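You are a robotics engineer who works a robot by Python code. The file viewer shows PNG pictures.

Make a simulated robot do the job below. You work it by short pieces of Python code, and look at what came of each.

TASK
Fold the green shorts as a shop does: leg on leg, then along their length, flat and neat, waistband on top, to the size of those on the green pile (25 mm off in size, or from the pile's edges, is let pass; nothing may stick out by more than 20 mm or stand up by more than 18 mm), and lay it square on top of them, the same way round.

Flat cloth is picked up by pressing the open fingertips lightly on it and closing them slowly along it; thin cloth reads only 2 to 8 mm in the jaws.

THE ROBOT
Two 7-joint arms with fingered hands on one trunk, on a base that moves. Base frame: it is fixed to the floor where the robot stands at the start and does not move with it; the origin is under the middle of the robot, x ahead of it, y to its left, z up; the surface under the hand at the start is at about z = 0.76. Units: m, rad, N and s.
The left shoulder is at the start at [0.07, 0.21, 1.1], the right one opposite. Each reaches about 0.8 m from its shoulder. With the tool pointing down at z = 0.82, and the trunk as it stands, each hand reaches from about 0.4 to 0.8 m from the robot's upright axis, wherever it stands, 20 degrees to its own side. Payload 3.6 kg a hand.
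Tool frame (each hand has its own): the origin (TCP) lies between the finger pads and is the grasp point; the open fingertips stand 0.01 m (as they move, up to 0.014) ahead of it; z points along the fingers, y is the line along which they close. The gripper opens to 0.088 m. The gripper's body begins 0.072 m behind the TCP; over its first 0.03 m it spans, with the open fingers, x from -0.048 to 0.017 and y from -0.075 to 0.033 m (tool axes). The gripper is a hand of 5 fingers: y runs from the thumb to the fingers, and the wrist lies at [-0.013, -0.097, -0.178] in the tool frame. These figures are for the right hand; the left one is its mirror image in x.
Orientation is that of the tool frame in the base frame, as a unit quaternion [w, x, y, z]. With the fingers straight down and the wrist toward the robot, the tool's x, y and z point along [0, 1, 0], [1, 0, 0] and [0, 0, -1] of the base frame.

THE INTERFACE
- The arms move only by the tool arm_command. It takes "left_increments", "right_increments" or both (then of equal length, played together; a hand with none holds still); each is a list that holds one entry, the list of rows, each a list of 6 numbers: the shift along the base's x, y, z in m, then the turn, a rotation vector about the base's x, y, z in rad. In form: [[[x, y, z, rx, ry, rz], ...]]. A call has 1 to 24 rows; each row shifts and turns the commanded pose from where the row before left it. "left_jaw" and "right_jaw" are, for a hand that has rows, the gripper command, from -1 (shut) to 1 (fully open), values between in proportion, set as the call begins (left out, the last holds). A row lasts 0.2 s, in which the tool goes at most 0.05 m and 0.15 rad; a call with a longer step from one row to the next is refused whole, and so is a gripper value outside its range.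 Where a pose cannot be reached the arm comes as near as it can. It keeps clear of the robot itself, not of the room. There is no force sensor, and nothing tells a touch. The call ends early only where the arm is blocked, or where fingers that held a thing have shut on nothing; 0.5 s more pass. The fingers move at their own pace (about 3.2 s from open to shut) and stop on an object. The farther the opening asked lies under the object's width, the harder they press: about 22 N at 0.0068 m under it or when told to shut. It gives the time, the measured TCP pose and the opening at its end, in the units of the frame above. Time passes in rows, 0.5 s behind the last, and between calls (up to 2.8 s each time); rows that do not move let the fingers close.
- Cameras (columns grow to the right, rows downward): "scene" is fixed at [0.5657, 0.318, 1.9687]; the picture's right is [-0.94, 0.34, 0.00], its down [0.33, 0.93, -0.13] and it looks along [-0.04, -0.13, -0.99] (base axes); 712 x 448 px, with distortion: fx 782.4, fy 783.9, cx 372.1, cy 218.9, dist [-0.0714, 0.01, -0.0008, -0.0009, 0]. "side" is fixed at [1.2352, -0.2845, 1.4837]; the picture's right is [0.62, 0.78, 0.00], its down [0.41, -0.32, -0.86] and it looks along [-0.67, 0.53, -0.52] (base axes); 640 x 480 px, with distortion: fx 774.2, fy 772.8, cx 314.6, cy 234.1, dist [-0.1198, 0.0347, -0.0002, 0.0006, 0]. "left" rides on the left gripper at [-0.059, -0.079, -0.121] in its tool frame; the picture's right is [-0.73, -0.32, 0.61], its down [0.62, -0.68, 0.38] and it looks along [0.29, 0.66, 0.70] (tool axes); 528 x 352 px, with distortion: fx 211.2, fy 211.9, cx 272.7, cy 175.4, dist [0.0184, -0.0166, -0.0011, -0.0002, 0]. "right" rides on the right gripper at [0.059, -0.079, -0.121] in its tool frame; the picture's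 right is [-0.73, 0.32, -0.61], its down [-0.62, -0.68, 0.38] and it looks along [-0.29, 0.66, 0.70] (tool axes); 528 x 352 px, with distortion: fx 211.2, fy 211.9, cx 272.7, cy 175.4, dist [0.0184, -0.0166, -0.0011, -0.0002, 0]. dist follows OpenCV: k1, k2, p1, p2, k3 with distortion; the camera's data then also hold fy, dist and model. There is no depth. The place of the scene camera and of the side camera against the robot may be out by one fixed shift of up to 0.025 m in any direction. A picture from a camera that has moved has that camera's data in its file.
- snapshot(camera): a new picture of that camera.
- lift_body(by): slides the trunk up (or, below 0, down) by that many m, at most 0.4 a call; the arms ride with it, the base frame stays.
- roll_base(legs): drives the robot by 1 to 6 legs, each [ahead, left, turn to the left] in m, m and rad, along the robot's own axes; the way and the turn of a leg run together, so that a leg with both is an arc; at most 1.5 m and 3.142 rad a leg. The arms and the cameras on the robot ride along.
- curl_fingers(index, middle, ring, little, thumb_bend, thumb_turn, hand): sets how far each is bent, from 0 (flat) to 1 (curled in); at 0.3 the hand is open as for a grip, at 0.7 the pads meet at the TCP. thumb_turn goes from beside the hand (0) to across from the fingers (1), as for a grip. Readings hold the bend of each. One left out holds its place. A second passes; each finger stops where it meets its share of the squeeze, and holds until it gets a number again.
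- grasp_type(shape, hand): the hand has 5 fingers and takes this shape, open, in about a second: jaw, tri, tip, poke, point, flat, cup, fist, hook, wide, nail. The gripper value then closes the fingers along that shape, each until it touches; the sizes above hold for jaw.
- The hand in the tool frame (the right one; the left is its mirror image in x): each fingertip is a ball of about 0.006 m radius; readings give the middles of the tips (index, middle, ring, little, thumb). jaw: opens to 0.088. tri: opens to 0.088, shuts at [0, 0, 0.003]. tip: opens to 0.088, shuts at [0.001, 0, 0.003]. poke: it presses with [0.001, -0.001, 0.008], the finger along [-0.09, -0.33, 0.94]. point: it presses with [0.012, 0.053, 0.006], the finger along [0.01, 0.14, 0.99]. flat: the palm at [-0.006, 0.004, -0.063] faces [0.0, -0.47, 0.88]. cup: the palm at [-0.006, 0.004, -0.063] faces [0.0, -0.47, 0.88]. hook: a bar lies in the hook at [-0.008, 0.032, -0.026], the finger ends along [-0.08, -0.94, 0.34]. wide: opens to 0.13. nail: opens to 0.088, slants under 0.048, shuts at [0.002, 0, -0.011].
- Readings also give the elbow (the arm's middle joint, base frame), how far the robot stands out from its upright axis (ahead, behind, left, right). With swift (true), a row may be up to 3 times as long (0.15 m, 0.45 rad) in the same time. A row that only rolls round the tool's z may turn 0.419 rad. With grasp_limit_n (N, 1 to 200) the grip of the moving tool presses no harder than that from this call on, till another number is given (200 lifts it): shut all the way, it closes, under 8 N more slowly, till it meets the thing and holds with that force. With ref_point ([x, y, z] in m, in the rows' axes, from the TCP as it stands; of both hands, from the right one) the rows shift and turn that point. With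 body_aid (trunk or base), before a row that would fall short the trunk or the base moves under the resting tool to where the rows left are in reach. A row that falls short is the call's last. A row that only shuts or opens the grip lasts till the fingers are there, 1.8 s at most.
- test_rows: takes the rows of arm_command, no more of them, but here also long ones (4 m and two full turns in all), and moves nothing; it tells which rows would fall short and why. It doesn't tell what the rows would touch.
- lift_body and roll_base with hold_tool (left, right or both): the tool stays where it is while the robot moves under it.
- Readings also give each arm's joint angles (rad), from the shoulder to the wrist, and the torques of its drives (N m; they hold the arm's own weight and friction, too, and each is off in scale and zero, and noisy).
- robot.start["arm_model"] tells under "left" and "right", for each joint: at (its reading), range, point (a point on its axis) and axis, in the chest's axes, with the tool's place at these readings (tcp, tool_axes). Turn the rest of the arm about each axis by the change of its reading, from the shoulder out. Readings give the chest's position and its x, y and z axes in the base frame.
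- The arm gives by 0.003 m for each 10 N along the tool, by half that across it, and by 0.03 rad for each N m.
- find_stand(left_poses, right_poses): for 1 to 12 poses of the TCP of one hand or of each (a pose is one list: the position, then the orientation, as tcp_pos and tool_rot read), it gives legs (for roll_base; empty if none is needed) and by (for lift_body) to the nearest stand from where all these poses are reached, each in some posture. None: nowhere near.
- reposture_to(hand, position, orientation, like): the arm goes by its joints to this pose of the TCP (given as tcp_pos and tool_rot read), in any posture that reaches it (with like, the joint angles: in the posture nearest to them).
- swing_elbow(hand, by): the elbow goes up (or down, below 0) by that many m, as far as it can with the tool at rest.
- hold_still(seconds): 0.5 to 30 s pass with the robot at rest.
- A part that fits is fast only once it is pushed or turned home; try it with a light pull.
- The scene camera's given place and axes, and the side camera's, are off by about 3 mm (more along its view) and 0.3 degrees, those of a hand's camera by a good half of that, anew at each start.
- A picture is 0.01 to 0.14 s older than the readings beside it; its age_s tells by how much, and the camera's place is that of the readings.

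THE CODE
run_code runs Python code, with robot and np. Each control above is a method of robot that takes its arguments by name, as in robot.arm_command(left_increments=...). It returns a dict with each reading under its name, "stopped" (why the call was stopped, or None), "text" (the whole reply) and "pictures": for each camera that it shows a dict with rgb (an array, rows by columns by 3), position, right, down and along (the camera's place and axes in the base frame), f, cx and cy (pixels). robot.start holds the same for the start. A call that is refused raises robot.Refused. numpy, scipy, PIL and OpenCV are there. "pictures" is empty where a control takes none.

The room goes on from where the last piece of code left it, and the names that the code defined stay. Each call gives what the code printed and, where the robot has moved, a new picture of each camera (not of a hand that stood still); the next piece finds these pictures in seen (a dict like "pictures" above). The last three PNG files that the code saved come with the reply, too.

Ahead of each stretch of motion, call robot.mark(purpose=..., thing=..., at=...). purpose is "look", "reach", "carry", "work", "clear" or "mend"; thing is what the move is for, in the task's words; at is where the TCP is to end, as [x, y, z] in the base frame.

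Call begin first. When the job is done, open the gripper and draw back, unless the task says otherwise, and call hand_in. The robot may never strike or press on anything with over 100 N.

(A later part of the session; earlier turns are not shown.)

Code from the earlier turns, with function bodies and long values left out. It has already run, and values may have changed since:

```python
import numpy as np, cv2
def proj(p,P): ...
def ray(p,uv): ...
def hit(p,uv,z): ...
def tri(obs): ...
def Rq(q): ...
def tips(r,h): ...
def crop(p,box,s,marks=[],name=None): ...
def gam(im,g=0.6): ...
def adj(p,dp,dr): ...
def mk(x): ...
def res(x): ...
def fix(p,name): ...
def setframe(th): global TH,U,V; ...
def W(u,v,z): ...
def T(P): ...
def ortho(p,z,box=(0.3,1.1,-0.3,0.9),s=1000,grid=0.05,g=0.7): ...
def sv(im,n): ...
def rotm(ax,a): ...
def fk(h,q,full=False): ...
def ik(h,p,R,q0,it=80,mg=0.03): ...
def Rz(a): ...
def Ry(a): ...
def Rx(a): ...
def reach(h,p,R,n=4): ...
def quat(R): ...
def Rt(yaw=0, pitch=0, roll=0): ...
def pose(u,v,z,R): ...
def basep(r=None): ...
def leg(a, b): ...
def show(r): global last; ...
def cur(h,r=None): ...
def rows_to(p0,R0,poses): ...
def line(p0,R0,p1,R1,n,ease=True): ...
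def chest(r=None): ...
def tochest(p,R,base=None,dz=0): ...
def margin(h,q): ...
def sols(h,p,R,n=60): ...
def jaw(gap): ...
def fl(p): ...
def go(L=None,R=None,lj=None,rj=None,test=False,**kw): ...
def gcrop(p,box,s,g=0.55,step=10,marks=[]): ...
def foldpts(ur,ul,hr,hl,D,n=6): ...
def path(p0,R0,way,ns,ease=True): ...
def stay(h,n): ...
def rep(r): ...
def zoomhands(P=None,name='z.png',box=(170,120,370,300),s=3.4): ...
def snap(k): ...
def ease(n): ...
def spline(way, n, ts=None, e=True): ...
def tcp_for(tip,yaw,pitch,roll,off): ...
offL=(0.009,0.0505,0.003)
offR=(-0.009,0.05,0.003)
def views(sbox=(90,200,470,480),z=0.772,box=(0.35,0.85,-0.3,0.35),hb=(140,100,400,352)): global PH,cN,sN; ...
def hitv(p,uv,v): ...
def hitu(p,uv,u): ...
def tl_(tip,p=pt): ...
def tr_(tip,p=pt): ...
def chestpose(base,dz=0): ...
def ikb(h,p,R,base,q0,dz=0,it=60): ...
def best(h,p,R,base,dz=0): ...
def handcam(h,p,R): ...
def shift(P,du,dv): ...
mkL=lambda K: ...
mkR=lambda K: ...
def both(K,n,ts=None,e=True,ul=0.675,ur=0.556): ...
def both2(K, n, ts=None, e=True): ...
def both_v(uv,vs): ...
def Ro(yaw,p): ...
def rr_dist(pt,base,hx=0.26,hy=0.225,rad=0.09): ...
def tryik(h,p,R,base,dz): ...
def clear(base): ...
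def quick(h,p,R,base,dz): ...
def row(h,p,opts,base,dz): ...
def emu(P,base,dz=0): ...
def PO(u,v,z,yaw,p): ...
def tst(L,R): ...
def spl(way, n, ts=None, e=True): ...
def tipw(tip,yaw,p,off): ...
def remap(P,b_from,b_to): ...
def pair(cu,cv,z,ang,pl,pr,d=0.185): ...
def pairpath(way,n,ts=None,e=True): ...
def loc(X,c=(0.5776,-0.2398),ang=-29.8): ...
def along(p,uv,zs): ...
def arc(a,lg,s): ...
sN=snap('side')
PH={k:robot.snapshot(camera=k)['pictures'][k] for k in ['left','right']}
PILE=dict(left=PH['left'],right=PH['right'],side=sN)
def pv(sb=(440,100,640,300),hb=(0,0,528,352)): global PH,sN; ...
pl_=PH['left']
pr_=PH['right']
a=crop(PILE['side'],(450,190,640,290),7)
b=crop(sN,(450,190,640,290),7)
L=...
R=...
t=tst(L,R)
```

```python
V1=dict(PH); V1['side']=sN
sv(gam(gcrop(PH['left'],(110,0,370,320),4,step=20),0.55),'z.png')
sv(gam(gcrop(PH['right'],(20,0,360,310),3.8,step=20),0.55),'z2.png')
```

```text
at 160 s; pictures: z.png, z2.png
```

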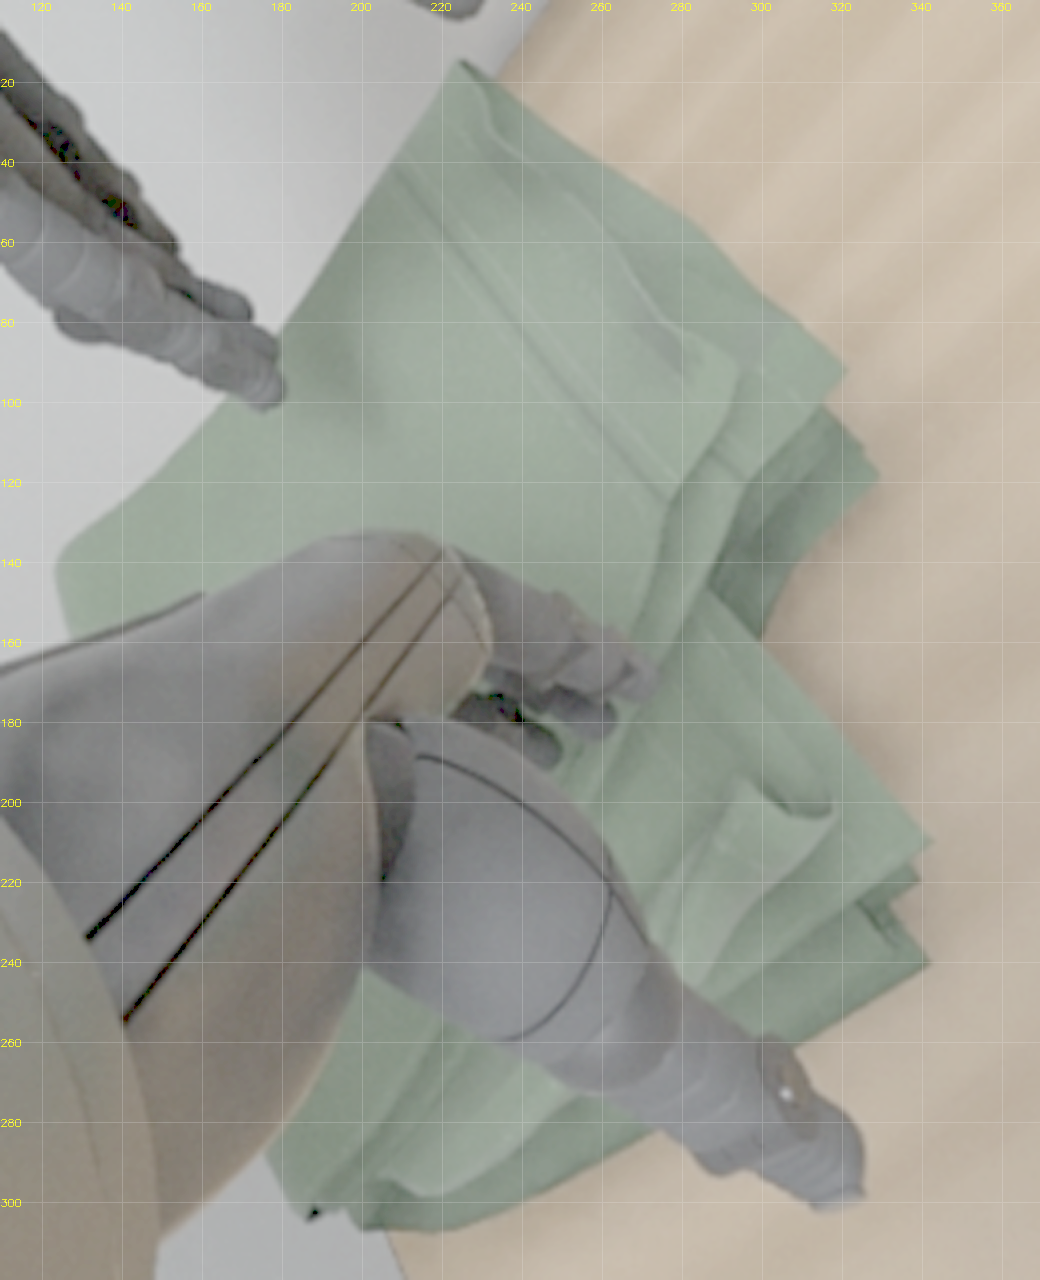

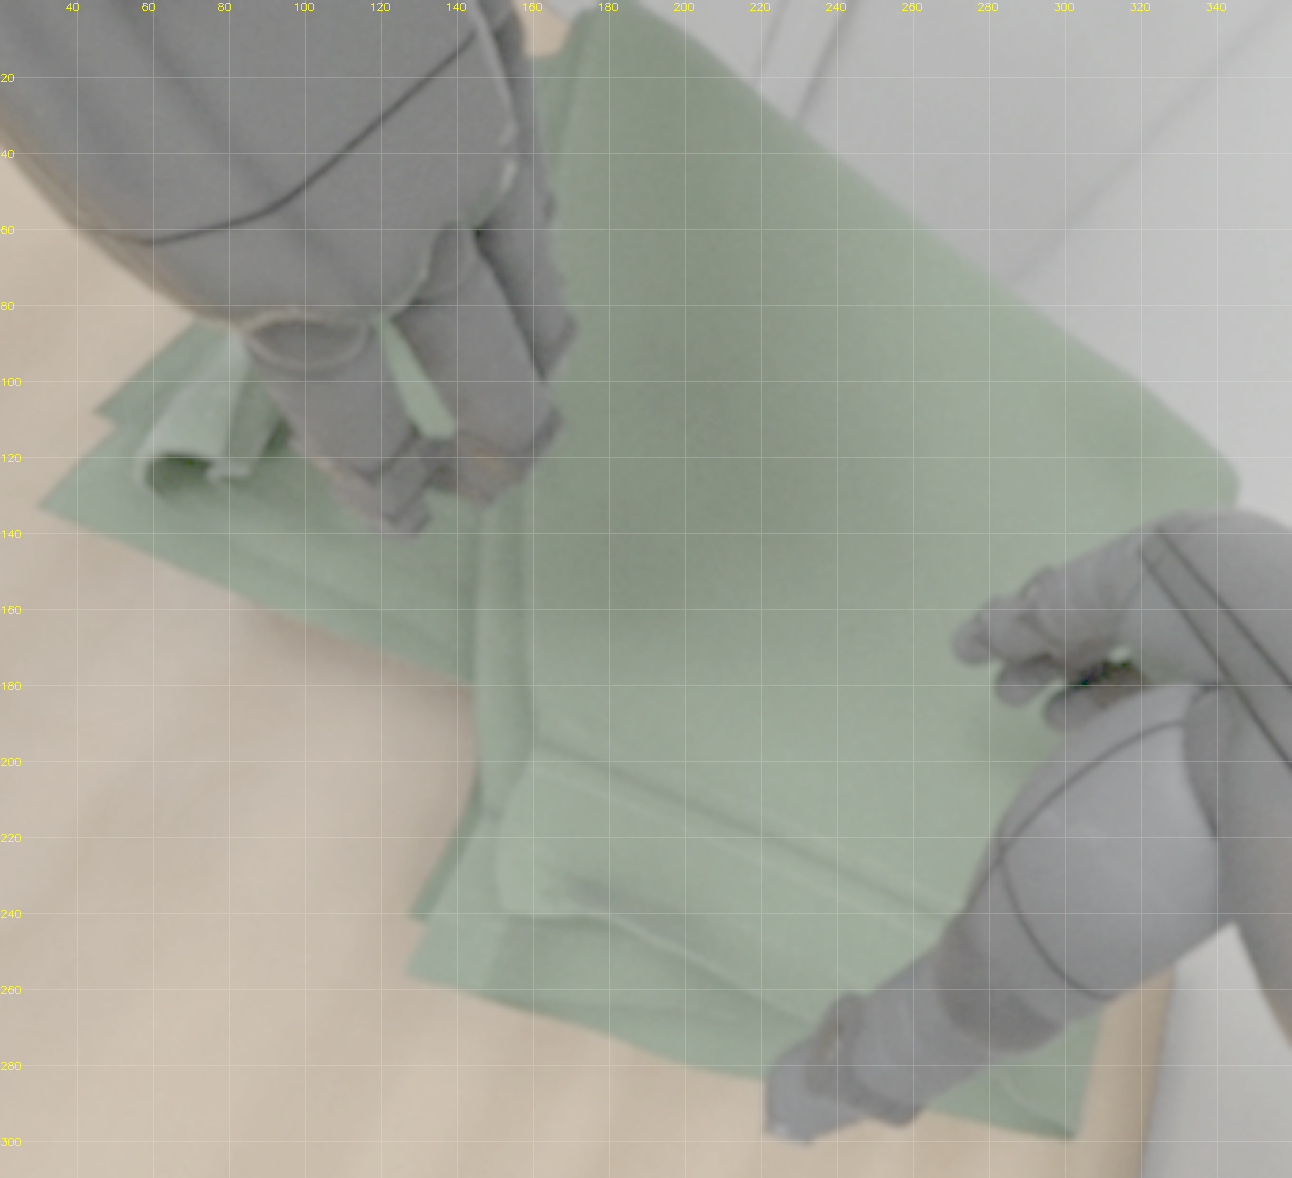

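```python
pl_=PH['left']; pr_=PH['right']
for nm,o in [('upper hem tip',[(pl_,(297,195)),(pr_,(85,125)),(sN,(492,180))]),('upper hem belly',[(pl_,(317,203)),(pr_,(57,122))]),('lower hem',[(pl_,(342.5,210)),(pr_,(30,133)),(sN,(468.7,195.5))]),
  ('waist top near',[(pl_,(294,91)),(pr_,(151.5,239))]),('waist low near',[(pl_,(321,92)),(pr_,(126.5,256)),(sN,(516.5,225.5))]),('waist far',[(pl_,(225,14.5)),(pr_,(303,299))]),
  ('seam near',[(pl_,(277,125)),(pr_,(161,194))]),('fold far',[(pl_,(124,138)),(pr_,(346,126))]),('notch',[(pl_,(287,148)),(pr_,(145,179))])]:
    X,e=tri(o); print(nm,np.round(T(X),4),e)
a=ortho(PH['left'],0.82,box=(0.62,1.05,0.33,0.72),s=1700,g=0.55); b=ortho(PH['right'],0.82,box=(0.62,1.05,0.33,0.72),s=1700,g=0.55)
sv(np.hstack([a,b]),'o.png')
```

```text
upper hem tip [0.7207 0.4712 0.8403] [array([-1.9, -2.3]), array([-6.7, -5.1]), array([0.8, 1.7])]
upper hem belly [0.7053 0.4662 0.8251] [array([-0.7,  0.5]), array([-0.6,  0.8])]
lower hem [0.6878 0.4541 0.8108] [array([1.4, 0.5]), array([-3.5, -1.9]), array([1.7, 0.6])]
waist top near [0.8038 0.4083 0.8285] [array([ 0.5, -0.5]), array([ 0.5, -0.8])]
waist low near [0.7914 0.3898 0.8114] [array([-0., -1.]), array([-1.3, -1.3]), array([0.5, 0.3])]
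waist far [0.9711 0.3944 0.8321] [array([ 0.5, -0.7]), array([ 0.2, -1.1])]
seam near [0.7943 0.4448 0.8244] [array([-0.1,  0.1]), array([-0.1,  0.1])]
fold far [0.9719 0.6255 0.8485] [array([ 0.1, -0. ]), array([ 0., -0.])]
notch [0.776  0.455  0.8076] [array([ 0.1, -0. ]), array([ 0.1, -0.1])]
at 160 s; pictures: o.png
```

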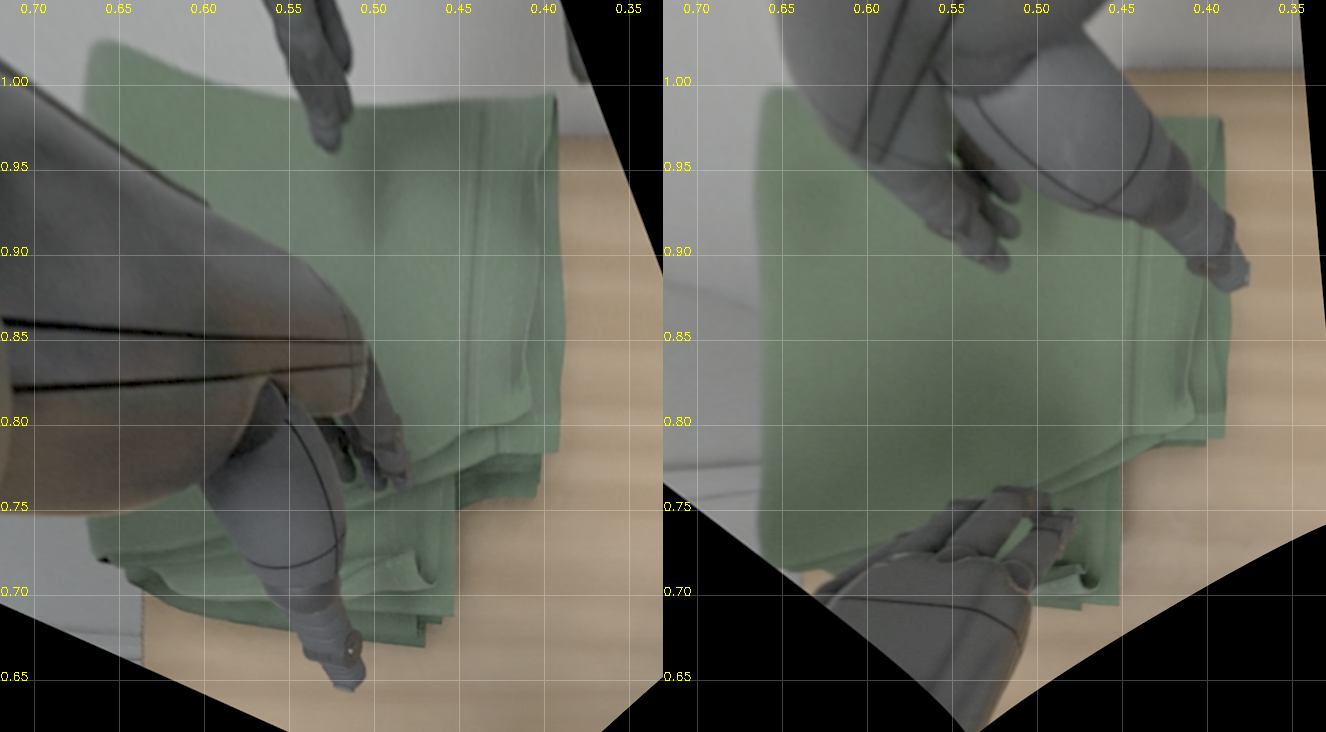

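```python
L=spl([tipw(p,-5,-0.3,offL) for p in [(0.757,0.488,0.852),(0.748,0.485,0.8245),(0.73,0.484,0.8218),(0.70,0.482,0.821),(0.682,0.481,0.818),(0.668,0.48,0.812)]],15,[0,0.22,0.38,0.66,0.85,1])
t=tst(L,None); print(t)
if t.startswith('every'):
    robot.mark(purpose='work',thing='green shorts (smooth the rolled hem corner flat)',at=[float(x) for x in L[-1][0]])
    r=go(L,None); rep(r); pv()
    sv(np.hstack([gam(crop(PH['left'],(170,100,380,320),3.4),0.5),gam(crop(PH['right'],(0,20,210,240),3.4),0.5)]),'z.png')
```

```text
every row is in reach
stopped None clock 166.1 base [0.3028 0.3506 0.7881] chest z 1.0949
left [0.6175 0.4755 0.83  ] z-axis [-0.29  0.03 -0.96] y-axis [ 0.95 -0.09 -0.29] gap 0.082 q [1.611, -0.016, -1.813, 1.957, 1.18, -1.185, 1.197] elb [0.44 0.74 1.1 ]
right [0.863  0.4459 0.9014] z-axis [-0.06 -0.24 -0.97] y-axis [ 0.23  0.94 -0.25] gap 0.0819 q [1.845, 1.339, -1.869, 1.943, 1.59, -1.122, 0.061] elb [0.78 0.11 1.11]
left [10.49, 0.88, 6.45, 0.45, -0.3, 0.02, 0.03] [[0.6629, 0.4658, 0.8131], [0.6651, 0.4803, 0.8118], [0.6672, 0.4944, 0.815], [0.6715, 0.5068, 0.8308], [0.5697, 0.4793, 0.8444]] [0.3, 0.3, 0.3, 0.3, 0.33, 0.97]
right [12.42, -1.27, 7.59, 0.57, -0.2, 0.27, -0.11] [[0.8695, 0.4929, 0.887], [0.8835, 0.4884, 0.8846], [0.8976, 0.4871, 0.8881], [0.9093, 0.4868, 0.9051], [0.8512, 0.3984, 0.913]] [0.3, 0.31, 0.3, 0.31, 0.36, 0.97]
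at 167 s; pictures: scene, left, side, a.png, z.png
```

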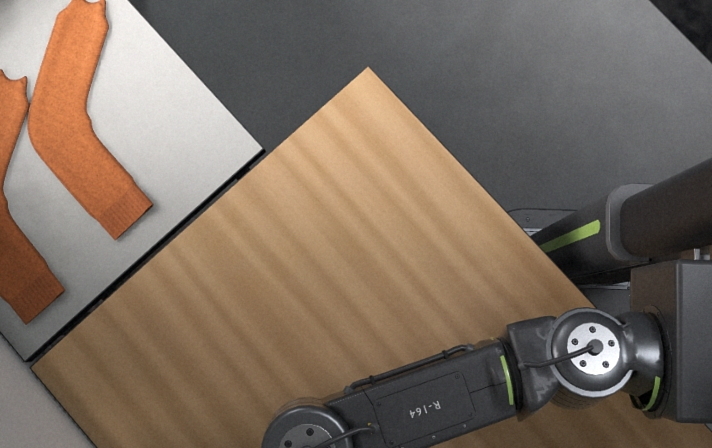

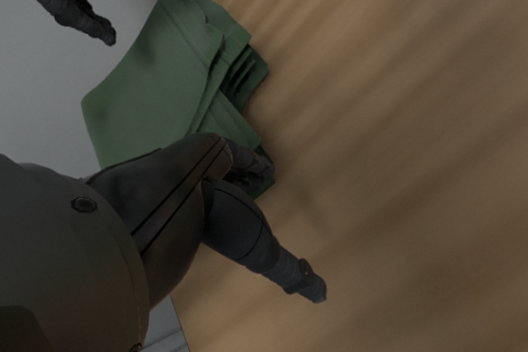

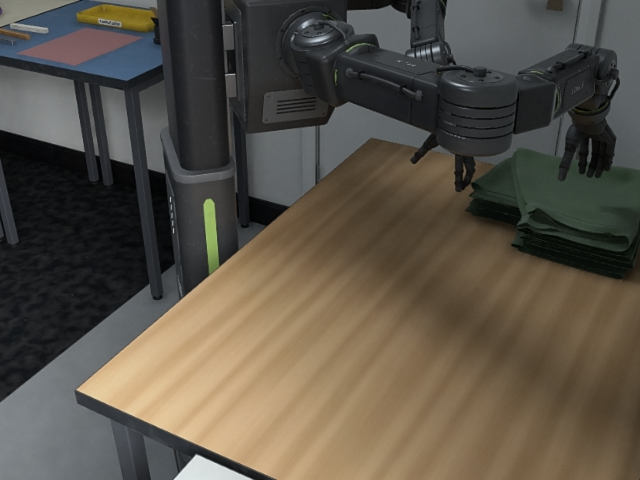

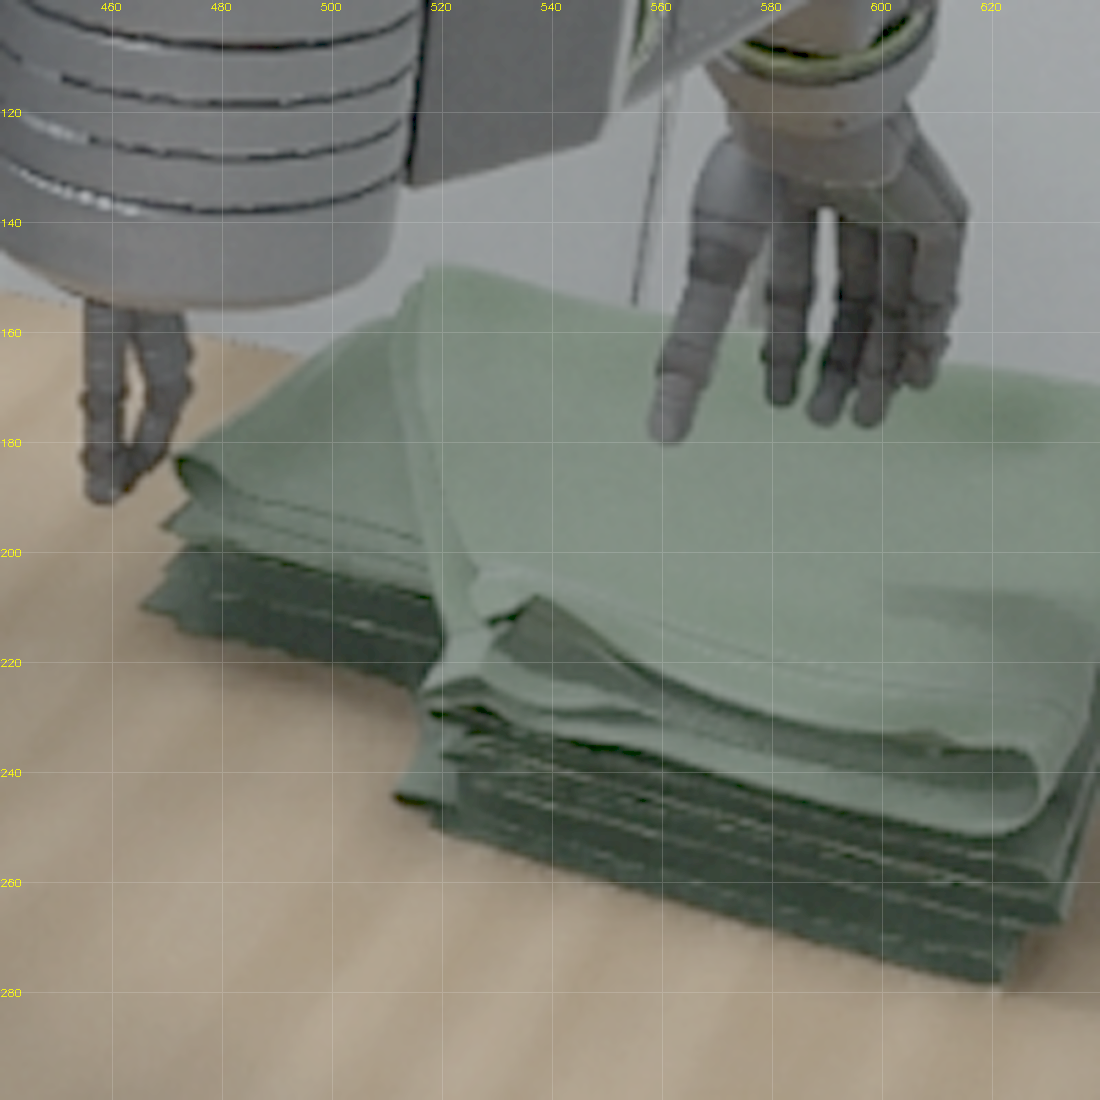

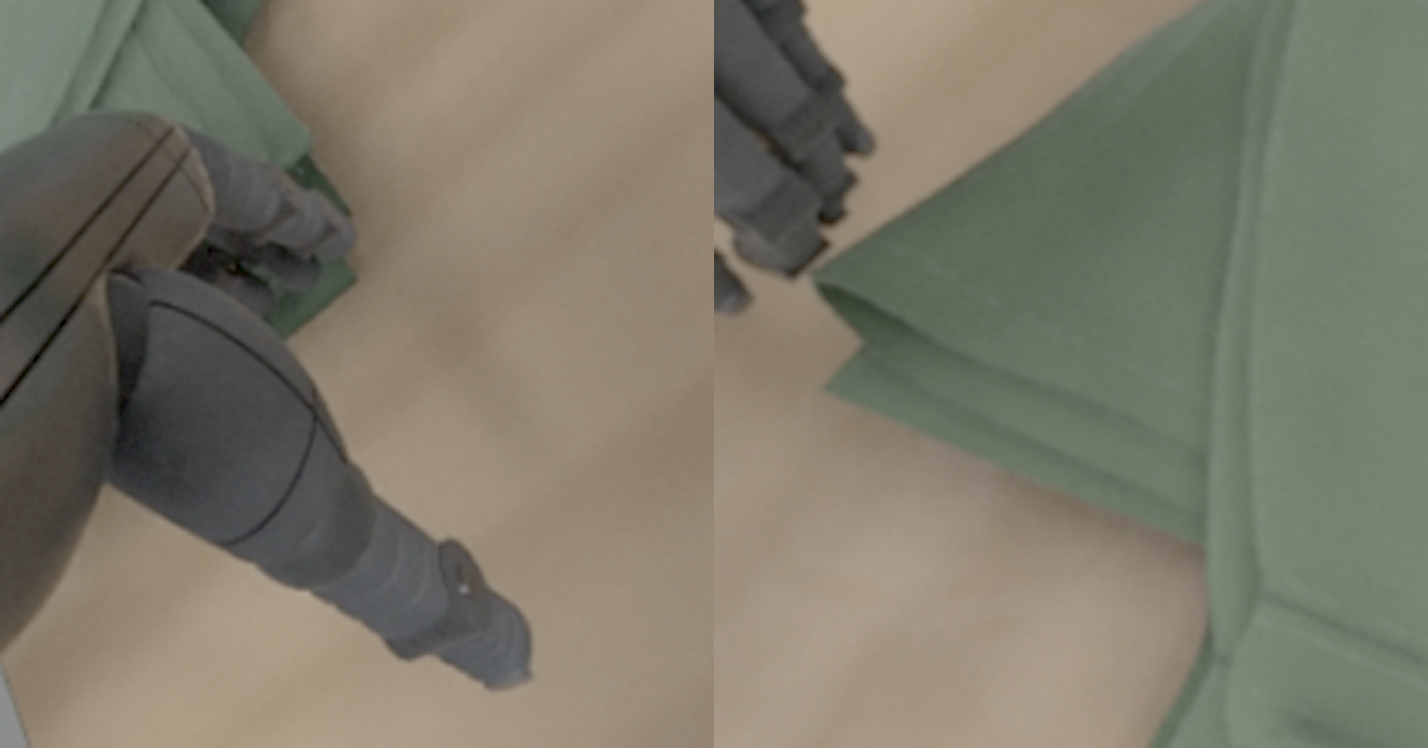

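```python
pl_=PH['left']; pr_=PH['right']
X,e=tri([(sN,(471.5,182.5)),(pr_,(28.8,100.9))]); print('upper hem',np.round(T(X),4),e)
def silh(p,pts,v):
    return [np.round(hitv(p,uv,v),4).tolist() for uv in pts]
print('side',silh(sN,[(520,147.5),(540,152),(555,156),(575,160),(615,167),(635,170)],0.64))
print('right',silh(V1['right'],[(190,1),(220,25),(250,50),(285,76),(320,100),(343,121)],0.64))
sv(gam(gcrop(PH['left'],(60,0,290,200),5,step=20),0.5),'z.png')
```

```text
upper hem [0.6833 0.4722 0.8279] [array([0.7, 0.5]), array([-2.6, -1.5])]
side [[0.7237, 0.64, 0.8394], [0.7634, 0.64, 0.8388], [0.7929, 0.64, 0.8371], [0.8313, 0.64, 0.8376], [0.9059, 0.64, 0.8407], [0.9421, 0.64, 0.8433]]
right [[0.7324, 0.64, 0.8408], [0.7678, 0.64, 0.8399], [0.8084, 0.64, 0.838], [0.8613, 0.64, 0.8394], [0.9204, 0.64, 0.8437], [0.9727, 0.64, 0.8394]]
at 167 s; pictures: z.png
```

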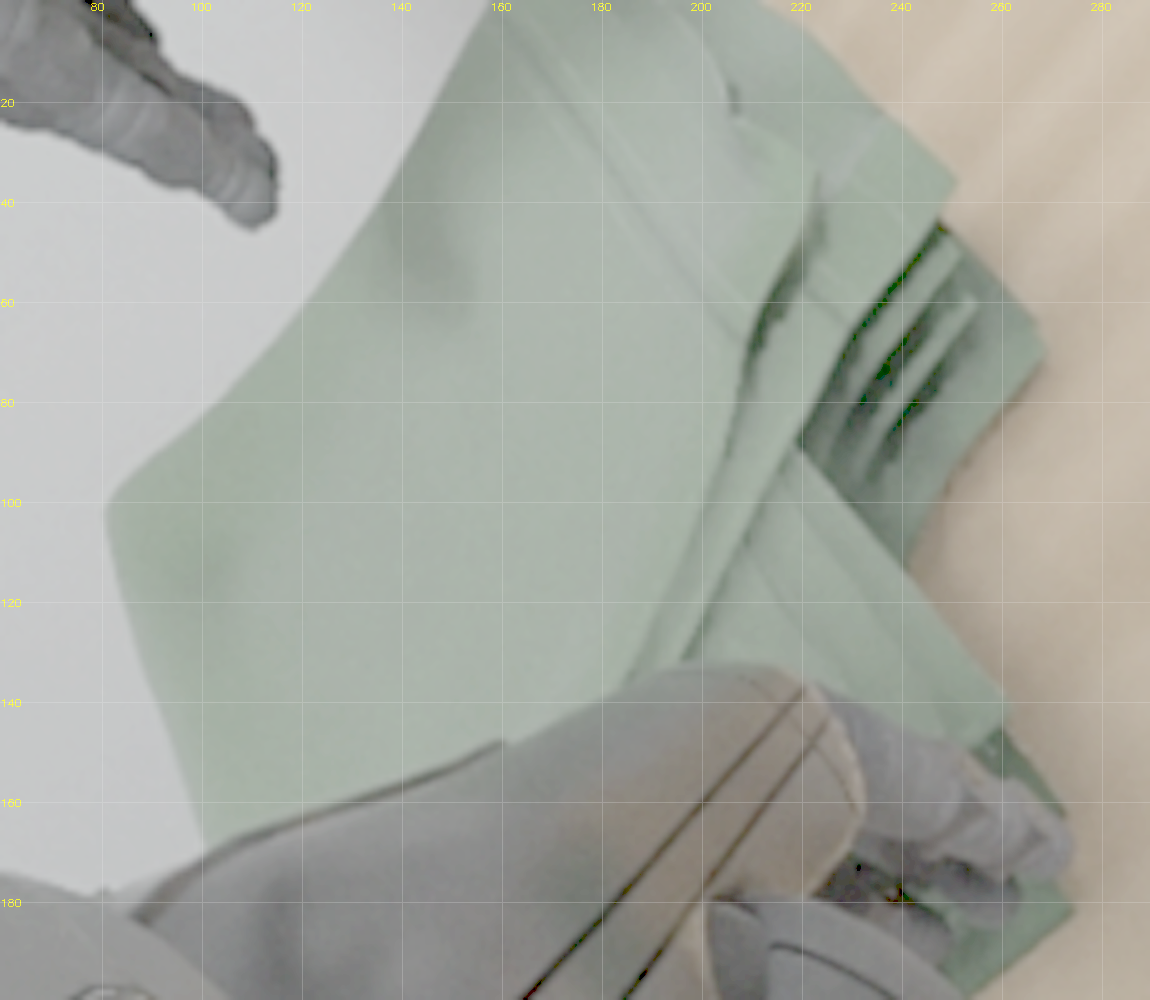

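```python
R=spl([tipw(p,y,pp,offR) for p,y,pp in [((0.885,0.49,0.885),76,-0.25),((0.842,0.475,0.848),80,-0.28),((0.829,0.45,0.8295),82,-0.3),((0.827,0.425,0.8245),82,-0.3),((0.826,0.40,0.8225),82,-0.3),((0.825,0.378,0.821),82,-0.3)]],17,[0,0.25,0.45,0.62,0.8,1])
t=tst(None,R); print(t)
if t.startswith('every'):
    robot.mark(purpose='work',thing='green shorts (smooth the waistband flat)',at=[float(x) for x in R[-1][0]])
    r=go(None,R); rep(r); pv()
    sv(np.hstack([gam(crop(PH['left'],(120,0,330,220),3.4),0.5),gam(crop(PH['right'],(150,20,360,240),3.4),0.5)]),'z.png')
```

```text
every row is in reach
stopped None clock 173.1 base [0.3028 0.3506 0.7881] chest z 1.0949
left [0.6174 0.4753 0.83  ] z-axis [-0.29  0.03 -0.96] y-axis [ 0.95 -0.09 -0.29] gap 0.082 q [1.611, -0.014, -1.813, 1.957, 1.182, -1.185, 1.194] elb [0.44 0.74 1.1 ]
right [0.8079 0.3328 0.8399] z-axis [-0.04 -0.29 -0.96] y-axis [ 0.14  0.95 -0.29] gap 0.0819 q [1.71, 1.726, -1.897, 2.222, 1.487, -1.089, -0.143] elb [0.71 0.02 1.08]
left [10.97, 0.38, 6.48, -0.03, -0.27, 0.11, -0.01] [[0.6627, 0.4657, 0.8131], [0.6649, 0.4801, 0.8118], [0.6671, 0.4943, 0.815], [0.6713, 0.5066, 0.8308], [0.5695, 0.4792, 0.8444]] [0.3, 0.3, 0.3, 0.3, 0.33, 0.97]
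right [5.28, -0.18, 6.82, 1.63, -0.08, 0.12, -0.12] [[0.8097, 0.3795, 0.8233], [0.8245, 0.3782, 0.8234], [0.8383, 0.3765, 0.8242], [0.8502, 0.3781, 0.8411], [0.8009, 0.285, 0.8538]] [0.3, 0.3, 0.3, 0.31, 0.36, 0.97]
at 174 s; pictures: scene, right, side, a.png, z.png
```

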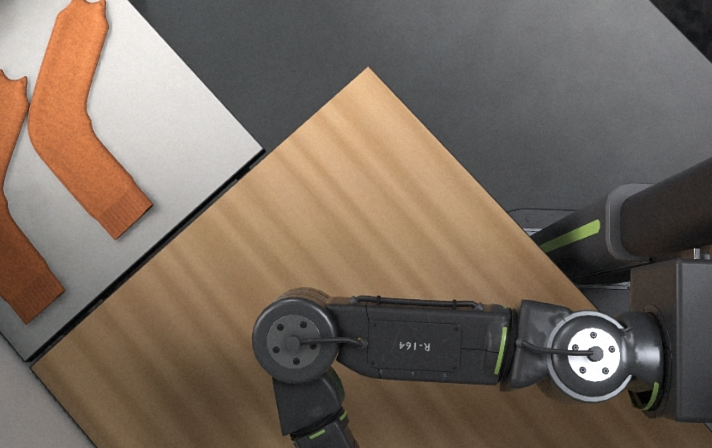

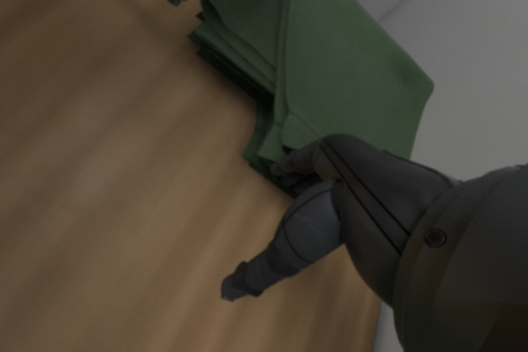

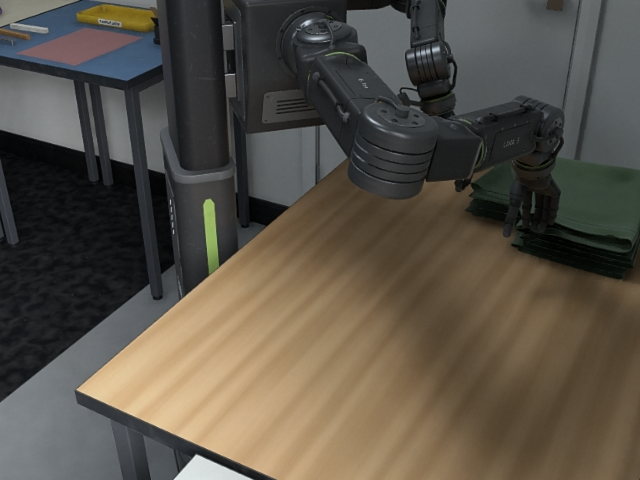

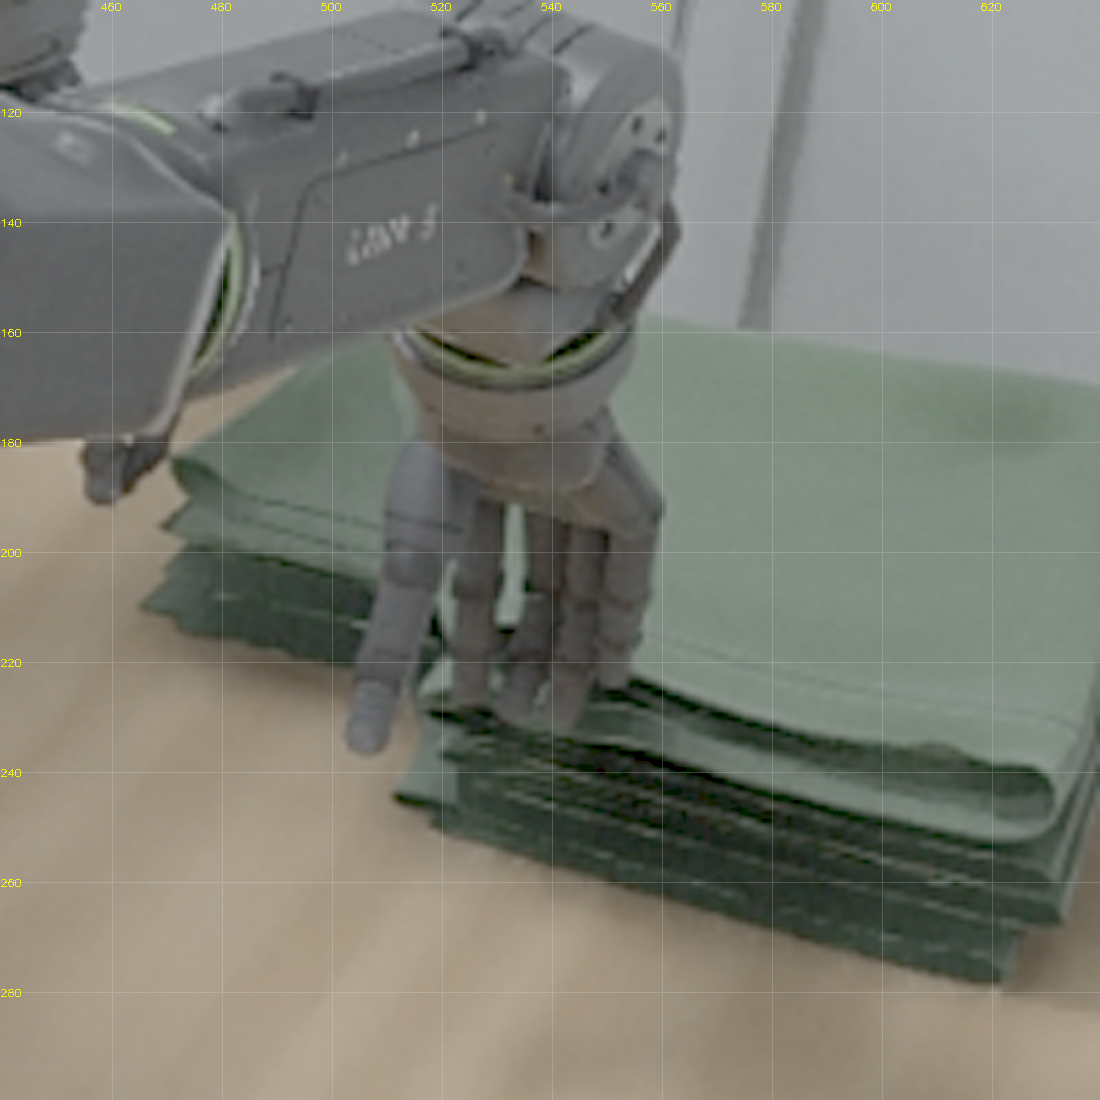

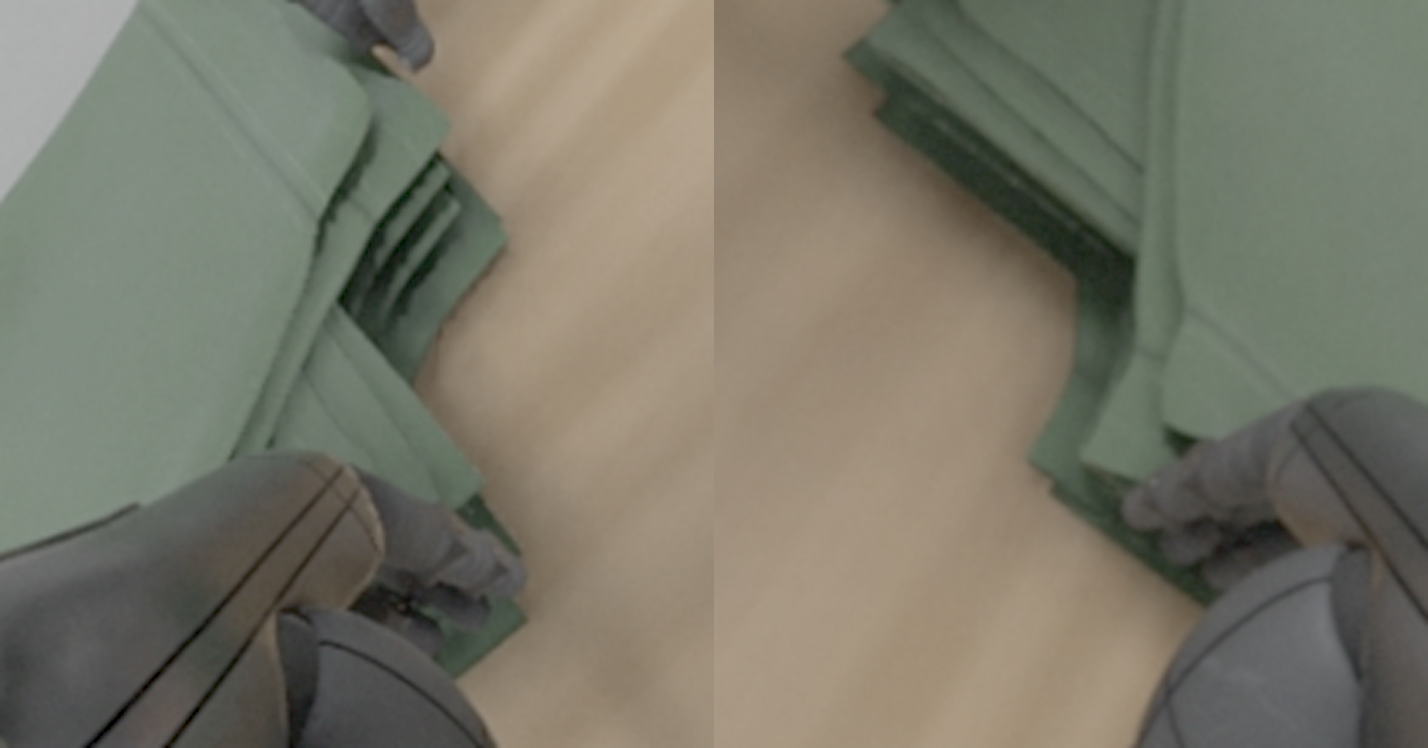

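```python
YR,YL=82,-70
R=spl([tipw(p,y,pp,offR) for p,y,pp in [((0.825,0.378,0.821),82,-0.3),((0.83,0.385,0.862),82,-0.28),((0.90,0.52,0.885),82,-0.22),((0.958,0.632,0.872),YR,-0.2),((0.961,0.636,0.855),YR,-0.2)]],18,[0,0.17,0.5,0.86,1])
L=spl([tipw(p,y,pp,offL) for p,y,pp in [((0.668,0.48,0.812),-5,-0.3),((0.668,0.485,0.858),-8,-0.28),((0.705,0.565,0.882),-38,-0.22),((0.742,0.638,0.87),YL,-0.2),((0.744,0.642,0.852),YL,-0.2)]],18,[0,0.17,0.5,0.86,1])
t=tst(L,R); print(t)
if t.startswith('every'):
    robot.mark(purpose='reach',thing='green shorts (raised fold edge)',at=[float(x) for x in R[-1][0]])
    r=go(L,R); rep(r); pv()
```

```text
every row is in reach
stopped None clock 180.5 base [0.3028 0.3506 0.7881] chest z 1.0955
left [0.7174 0.6858 0.8651] z-axis [-0.07  0.19 -0.98] y-axis [ 0.34 -0.92 -0.2 ] gap 0.082 q [1.552, 0.119, -1.663, 1.105, 1.988, -1.255, -1.108] elb [0.41 0.77 1.09]
right [0.9439 0.5889 0.8688] z-axis [-0.03 -0.2  -0.98] y-axis [ 0.14  0.97 -0.2 ] gap 0.0819 q [1.648, 0.819, -1.81, 1.229, 1.806, -0.984, -0.293] elb [0.81 0.27 1.11]
left [14.68, -0.31, 5.81, -0.19, 0.25, 0.17, 0.01] [[0.7286, 0.6393, 0.8526], [0.7427, 0.6434, 0.8515], [0.7562, 0.6479, 0.8548], [0.7687, 0.6508, 0.8708], [0.6999, 0.7317, 0.8748]] [0.3, 0.3, 0.3, 0.3, 0.33, 0.97]
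right [20.19, 0.44, 7.06, 0.35, -0.15, 0.33, -0.08] [[0.9456, 0.637, 0.8568], [0.9603, 0.6357, 0.857], [0.9741, 0.634, 0.8579], [0.9858, 0.6341, 0.875], [0.937, 0.5399, 0.8779]] [0.3, 0.3, 0.3, 0.31, 0.36, 0.97]
at 182 s; pictures: scene, right, left, side, a.png, z.png
```

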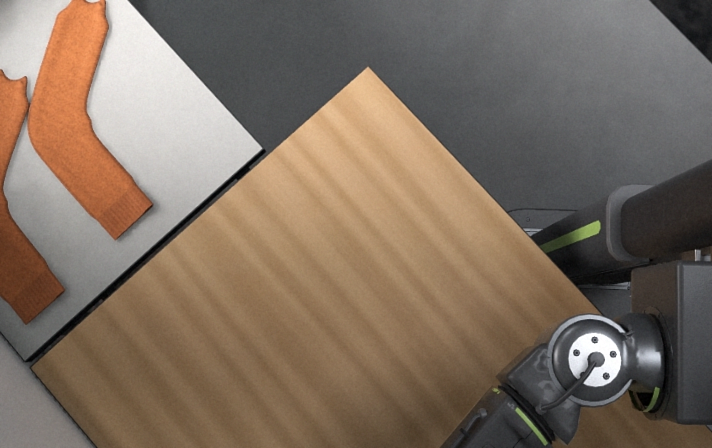

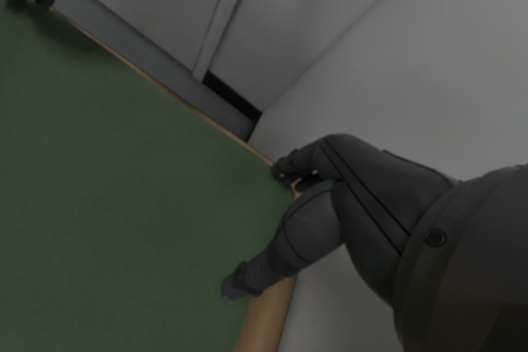

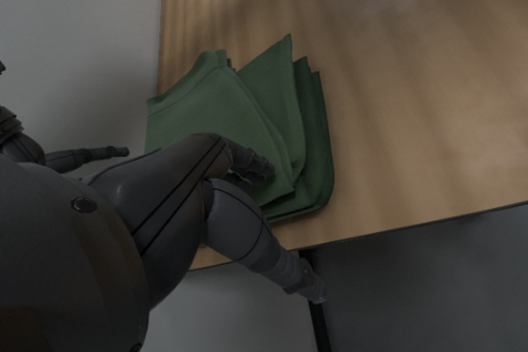

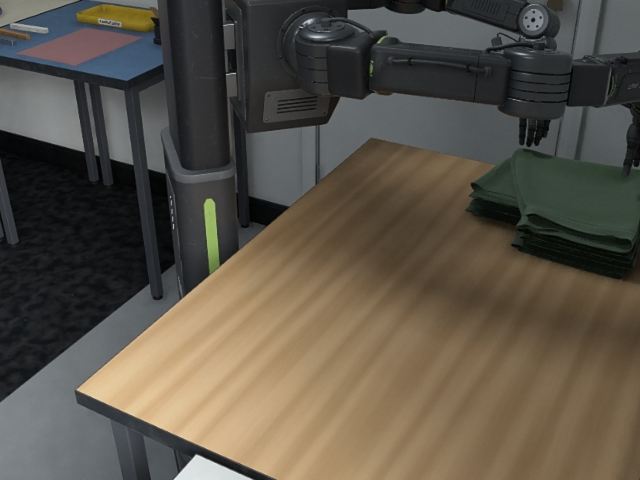

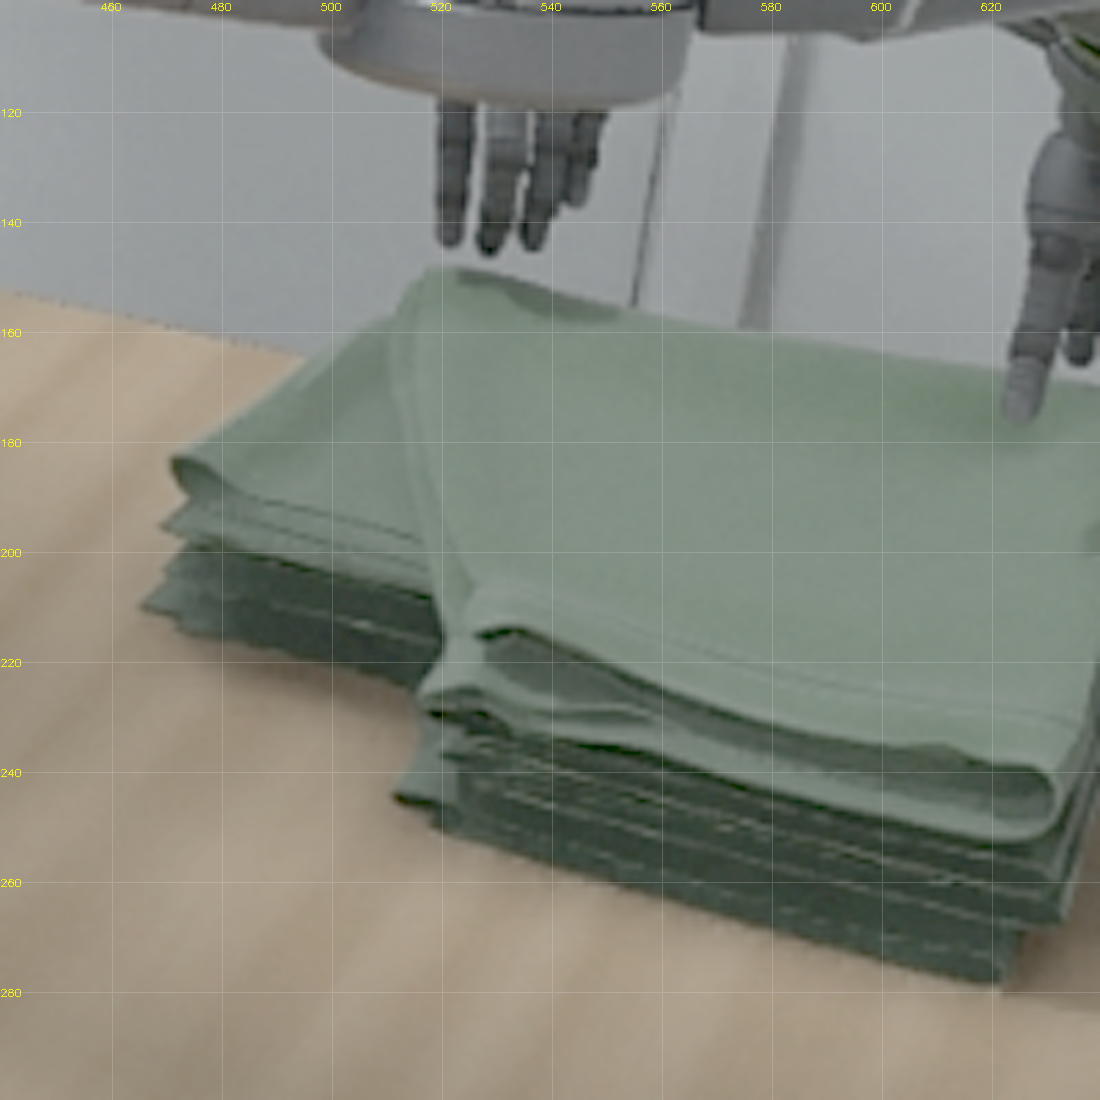

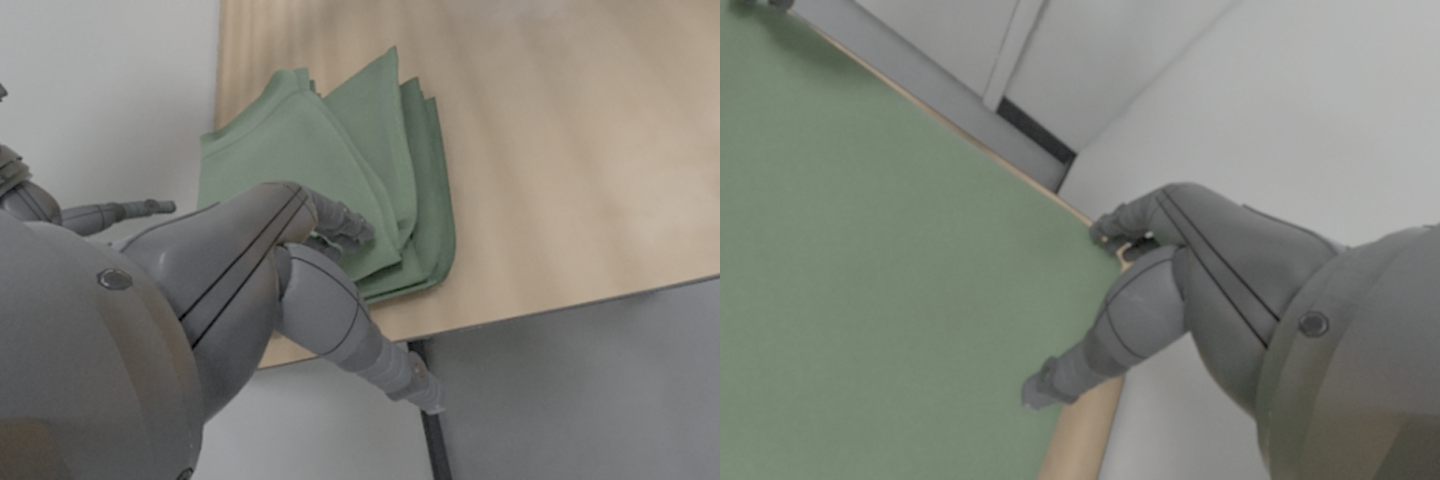

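```python
V2=dict(PH); V2['side']=sN
R=spl([tipw(p,YR,pp,offR) for p,pp in [((0.961,0.636,0.855),-0.2),((0.962,0.638,0.818),-0.25)]],6)
L=spl([tipw(p,YL,pp,offL) for p,pp in [((0.744,0.642,0.852),-0.2),((0.743,0.643,0.820),-0.2)]],6)
t=tst(L,R); print(t)
if t.startswith('every'):
    robot.mark(purpose='work',thing='green shorts (press the fold flat)',at=[float(x) for x in R[-1][0]])
    r=go(L,R); rep(r); pv()
```

```text
every row is in reach
stopped None clock 185.5 base [0.3028 0.3506 0.7881] chest z 1.0957
left [0.7158 0.6862 0.835 ] z-axis [-0.06  0.18 -0.98] y-axis [ 0.34 -0.92 -0.19] gap 0.0816 q [1.491, 0.117, -1.669, 1.084, 1.957, -1.218, -1.138] elb [0.41 0.77 1.07]
right [0.9447 0.5916 0.8369] z-axis [-0.03 -0.24 -0.97] y-axis [ 0.14  0.96 -0.24] gap 0.0813 q [1.581, 0.766, -1.81, 1.154, 1.794, -0.969, -0.316] elb [0.81 0.29 1.09]
left [12.25, 0.2, 4.19, 0.08, -0.04, -0.1, -0.04] [[0.7272, 0.6397, 0.8229], [0.7406, 0.6447, 0.8232], [0.7548, 0.6483, 0.8252], [0.7671, 0.6513, 0.8414], [0.6982, 0.7322, 0.8443]] [0.3, 0.31, 0.3, 0.3, 0.33, 0.97]
right [16.52, 0.15, 4.46, 0.32, -0.26, 0.13, -0.11] [[0.9464, 0.6391, 0.823], [0.9606, 0.6374, 0.8222], [0.9745, 0.6364, 0.8247], [0.9866, 0.6369, 0.8413], [0.9378, 0.543, 0.8479]] [0.3, 0.31, 0.31, 0.31, 0.36, 0.97]
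at 187 s; pictures: scene, right, left, side, a.png, z.png
```

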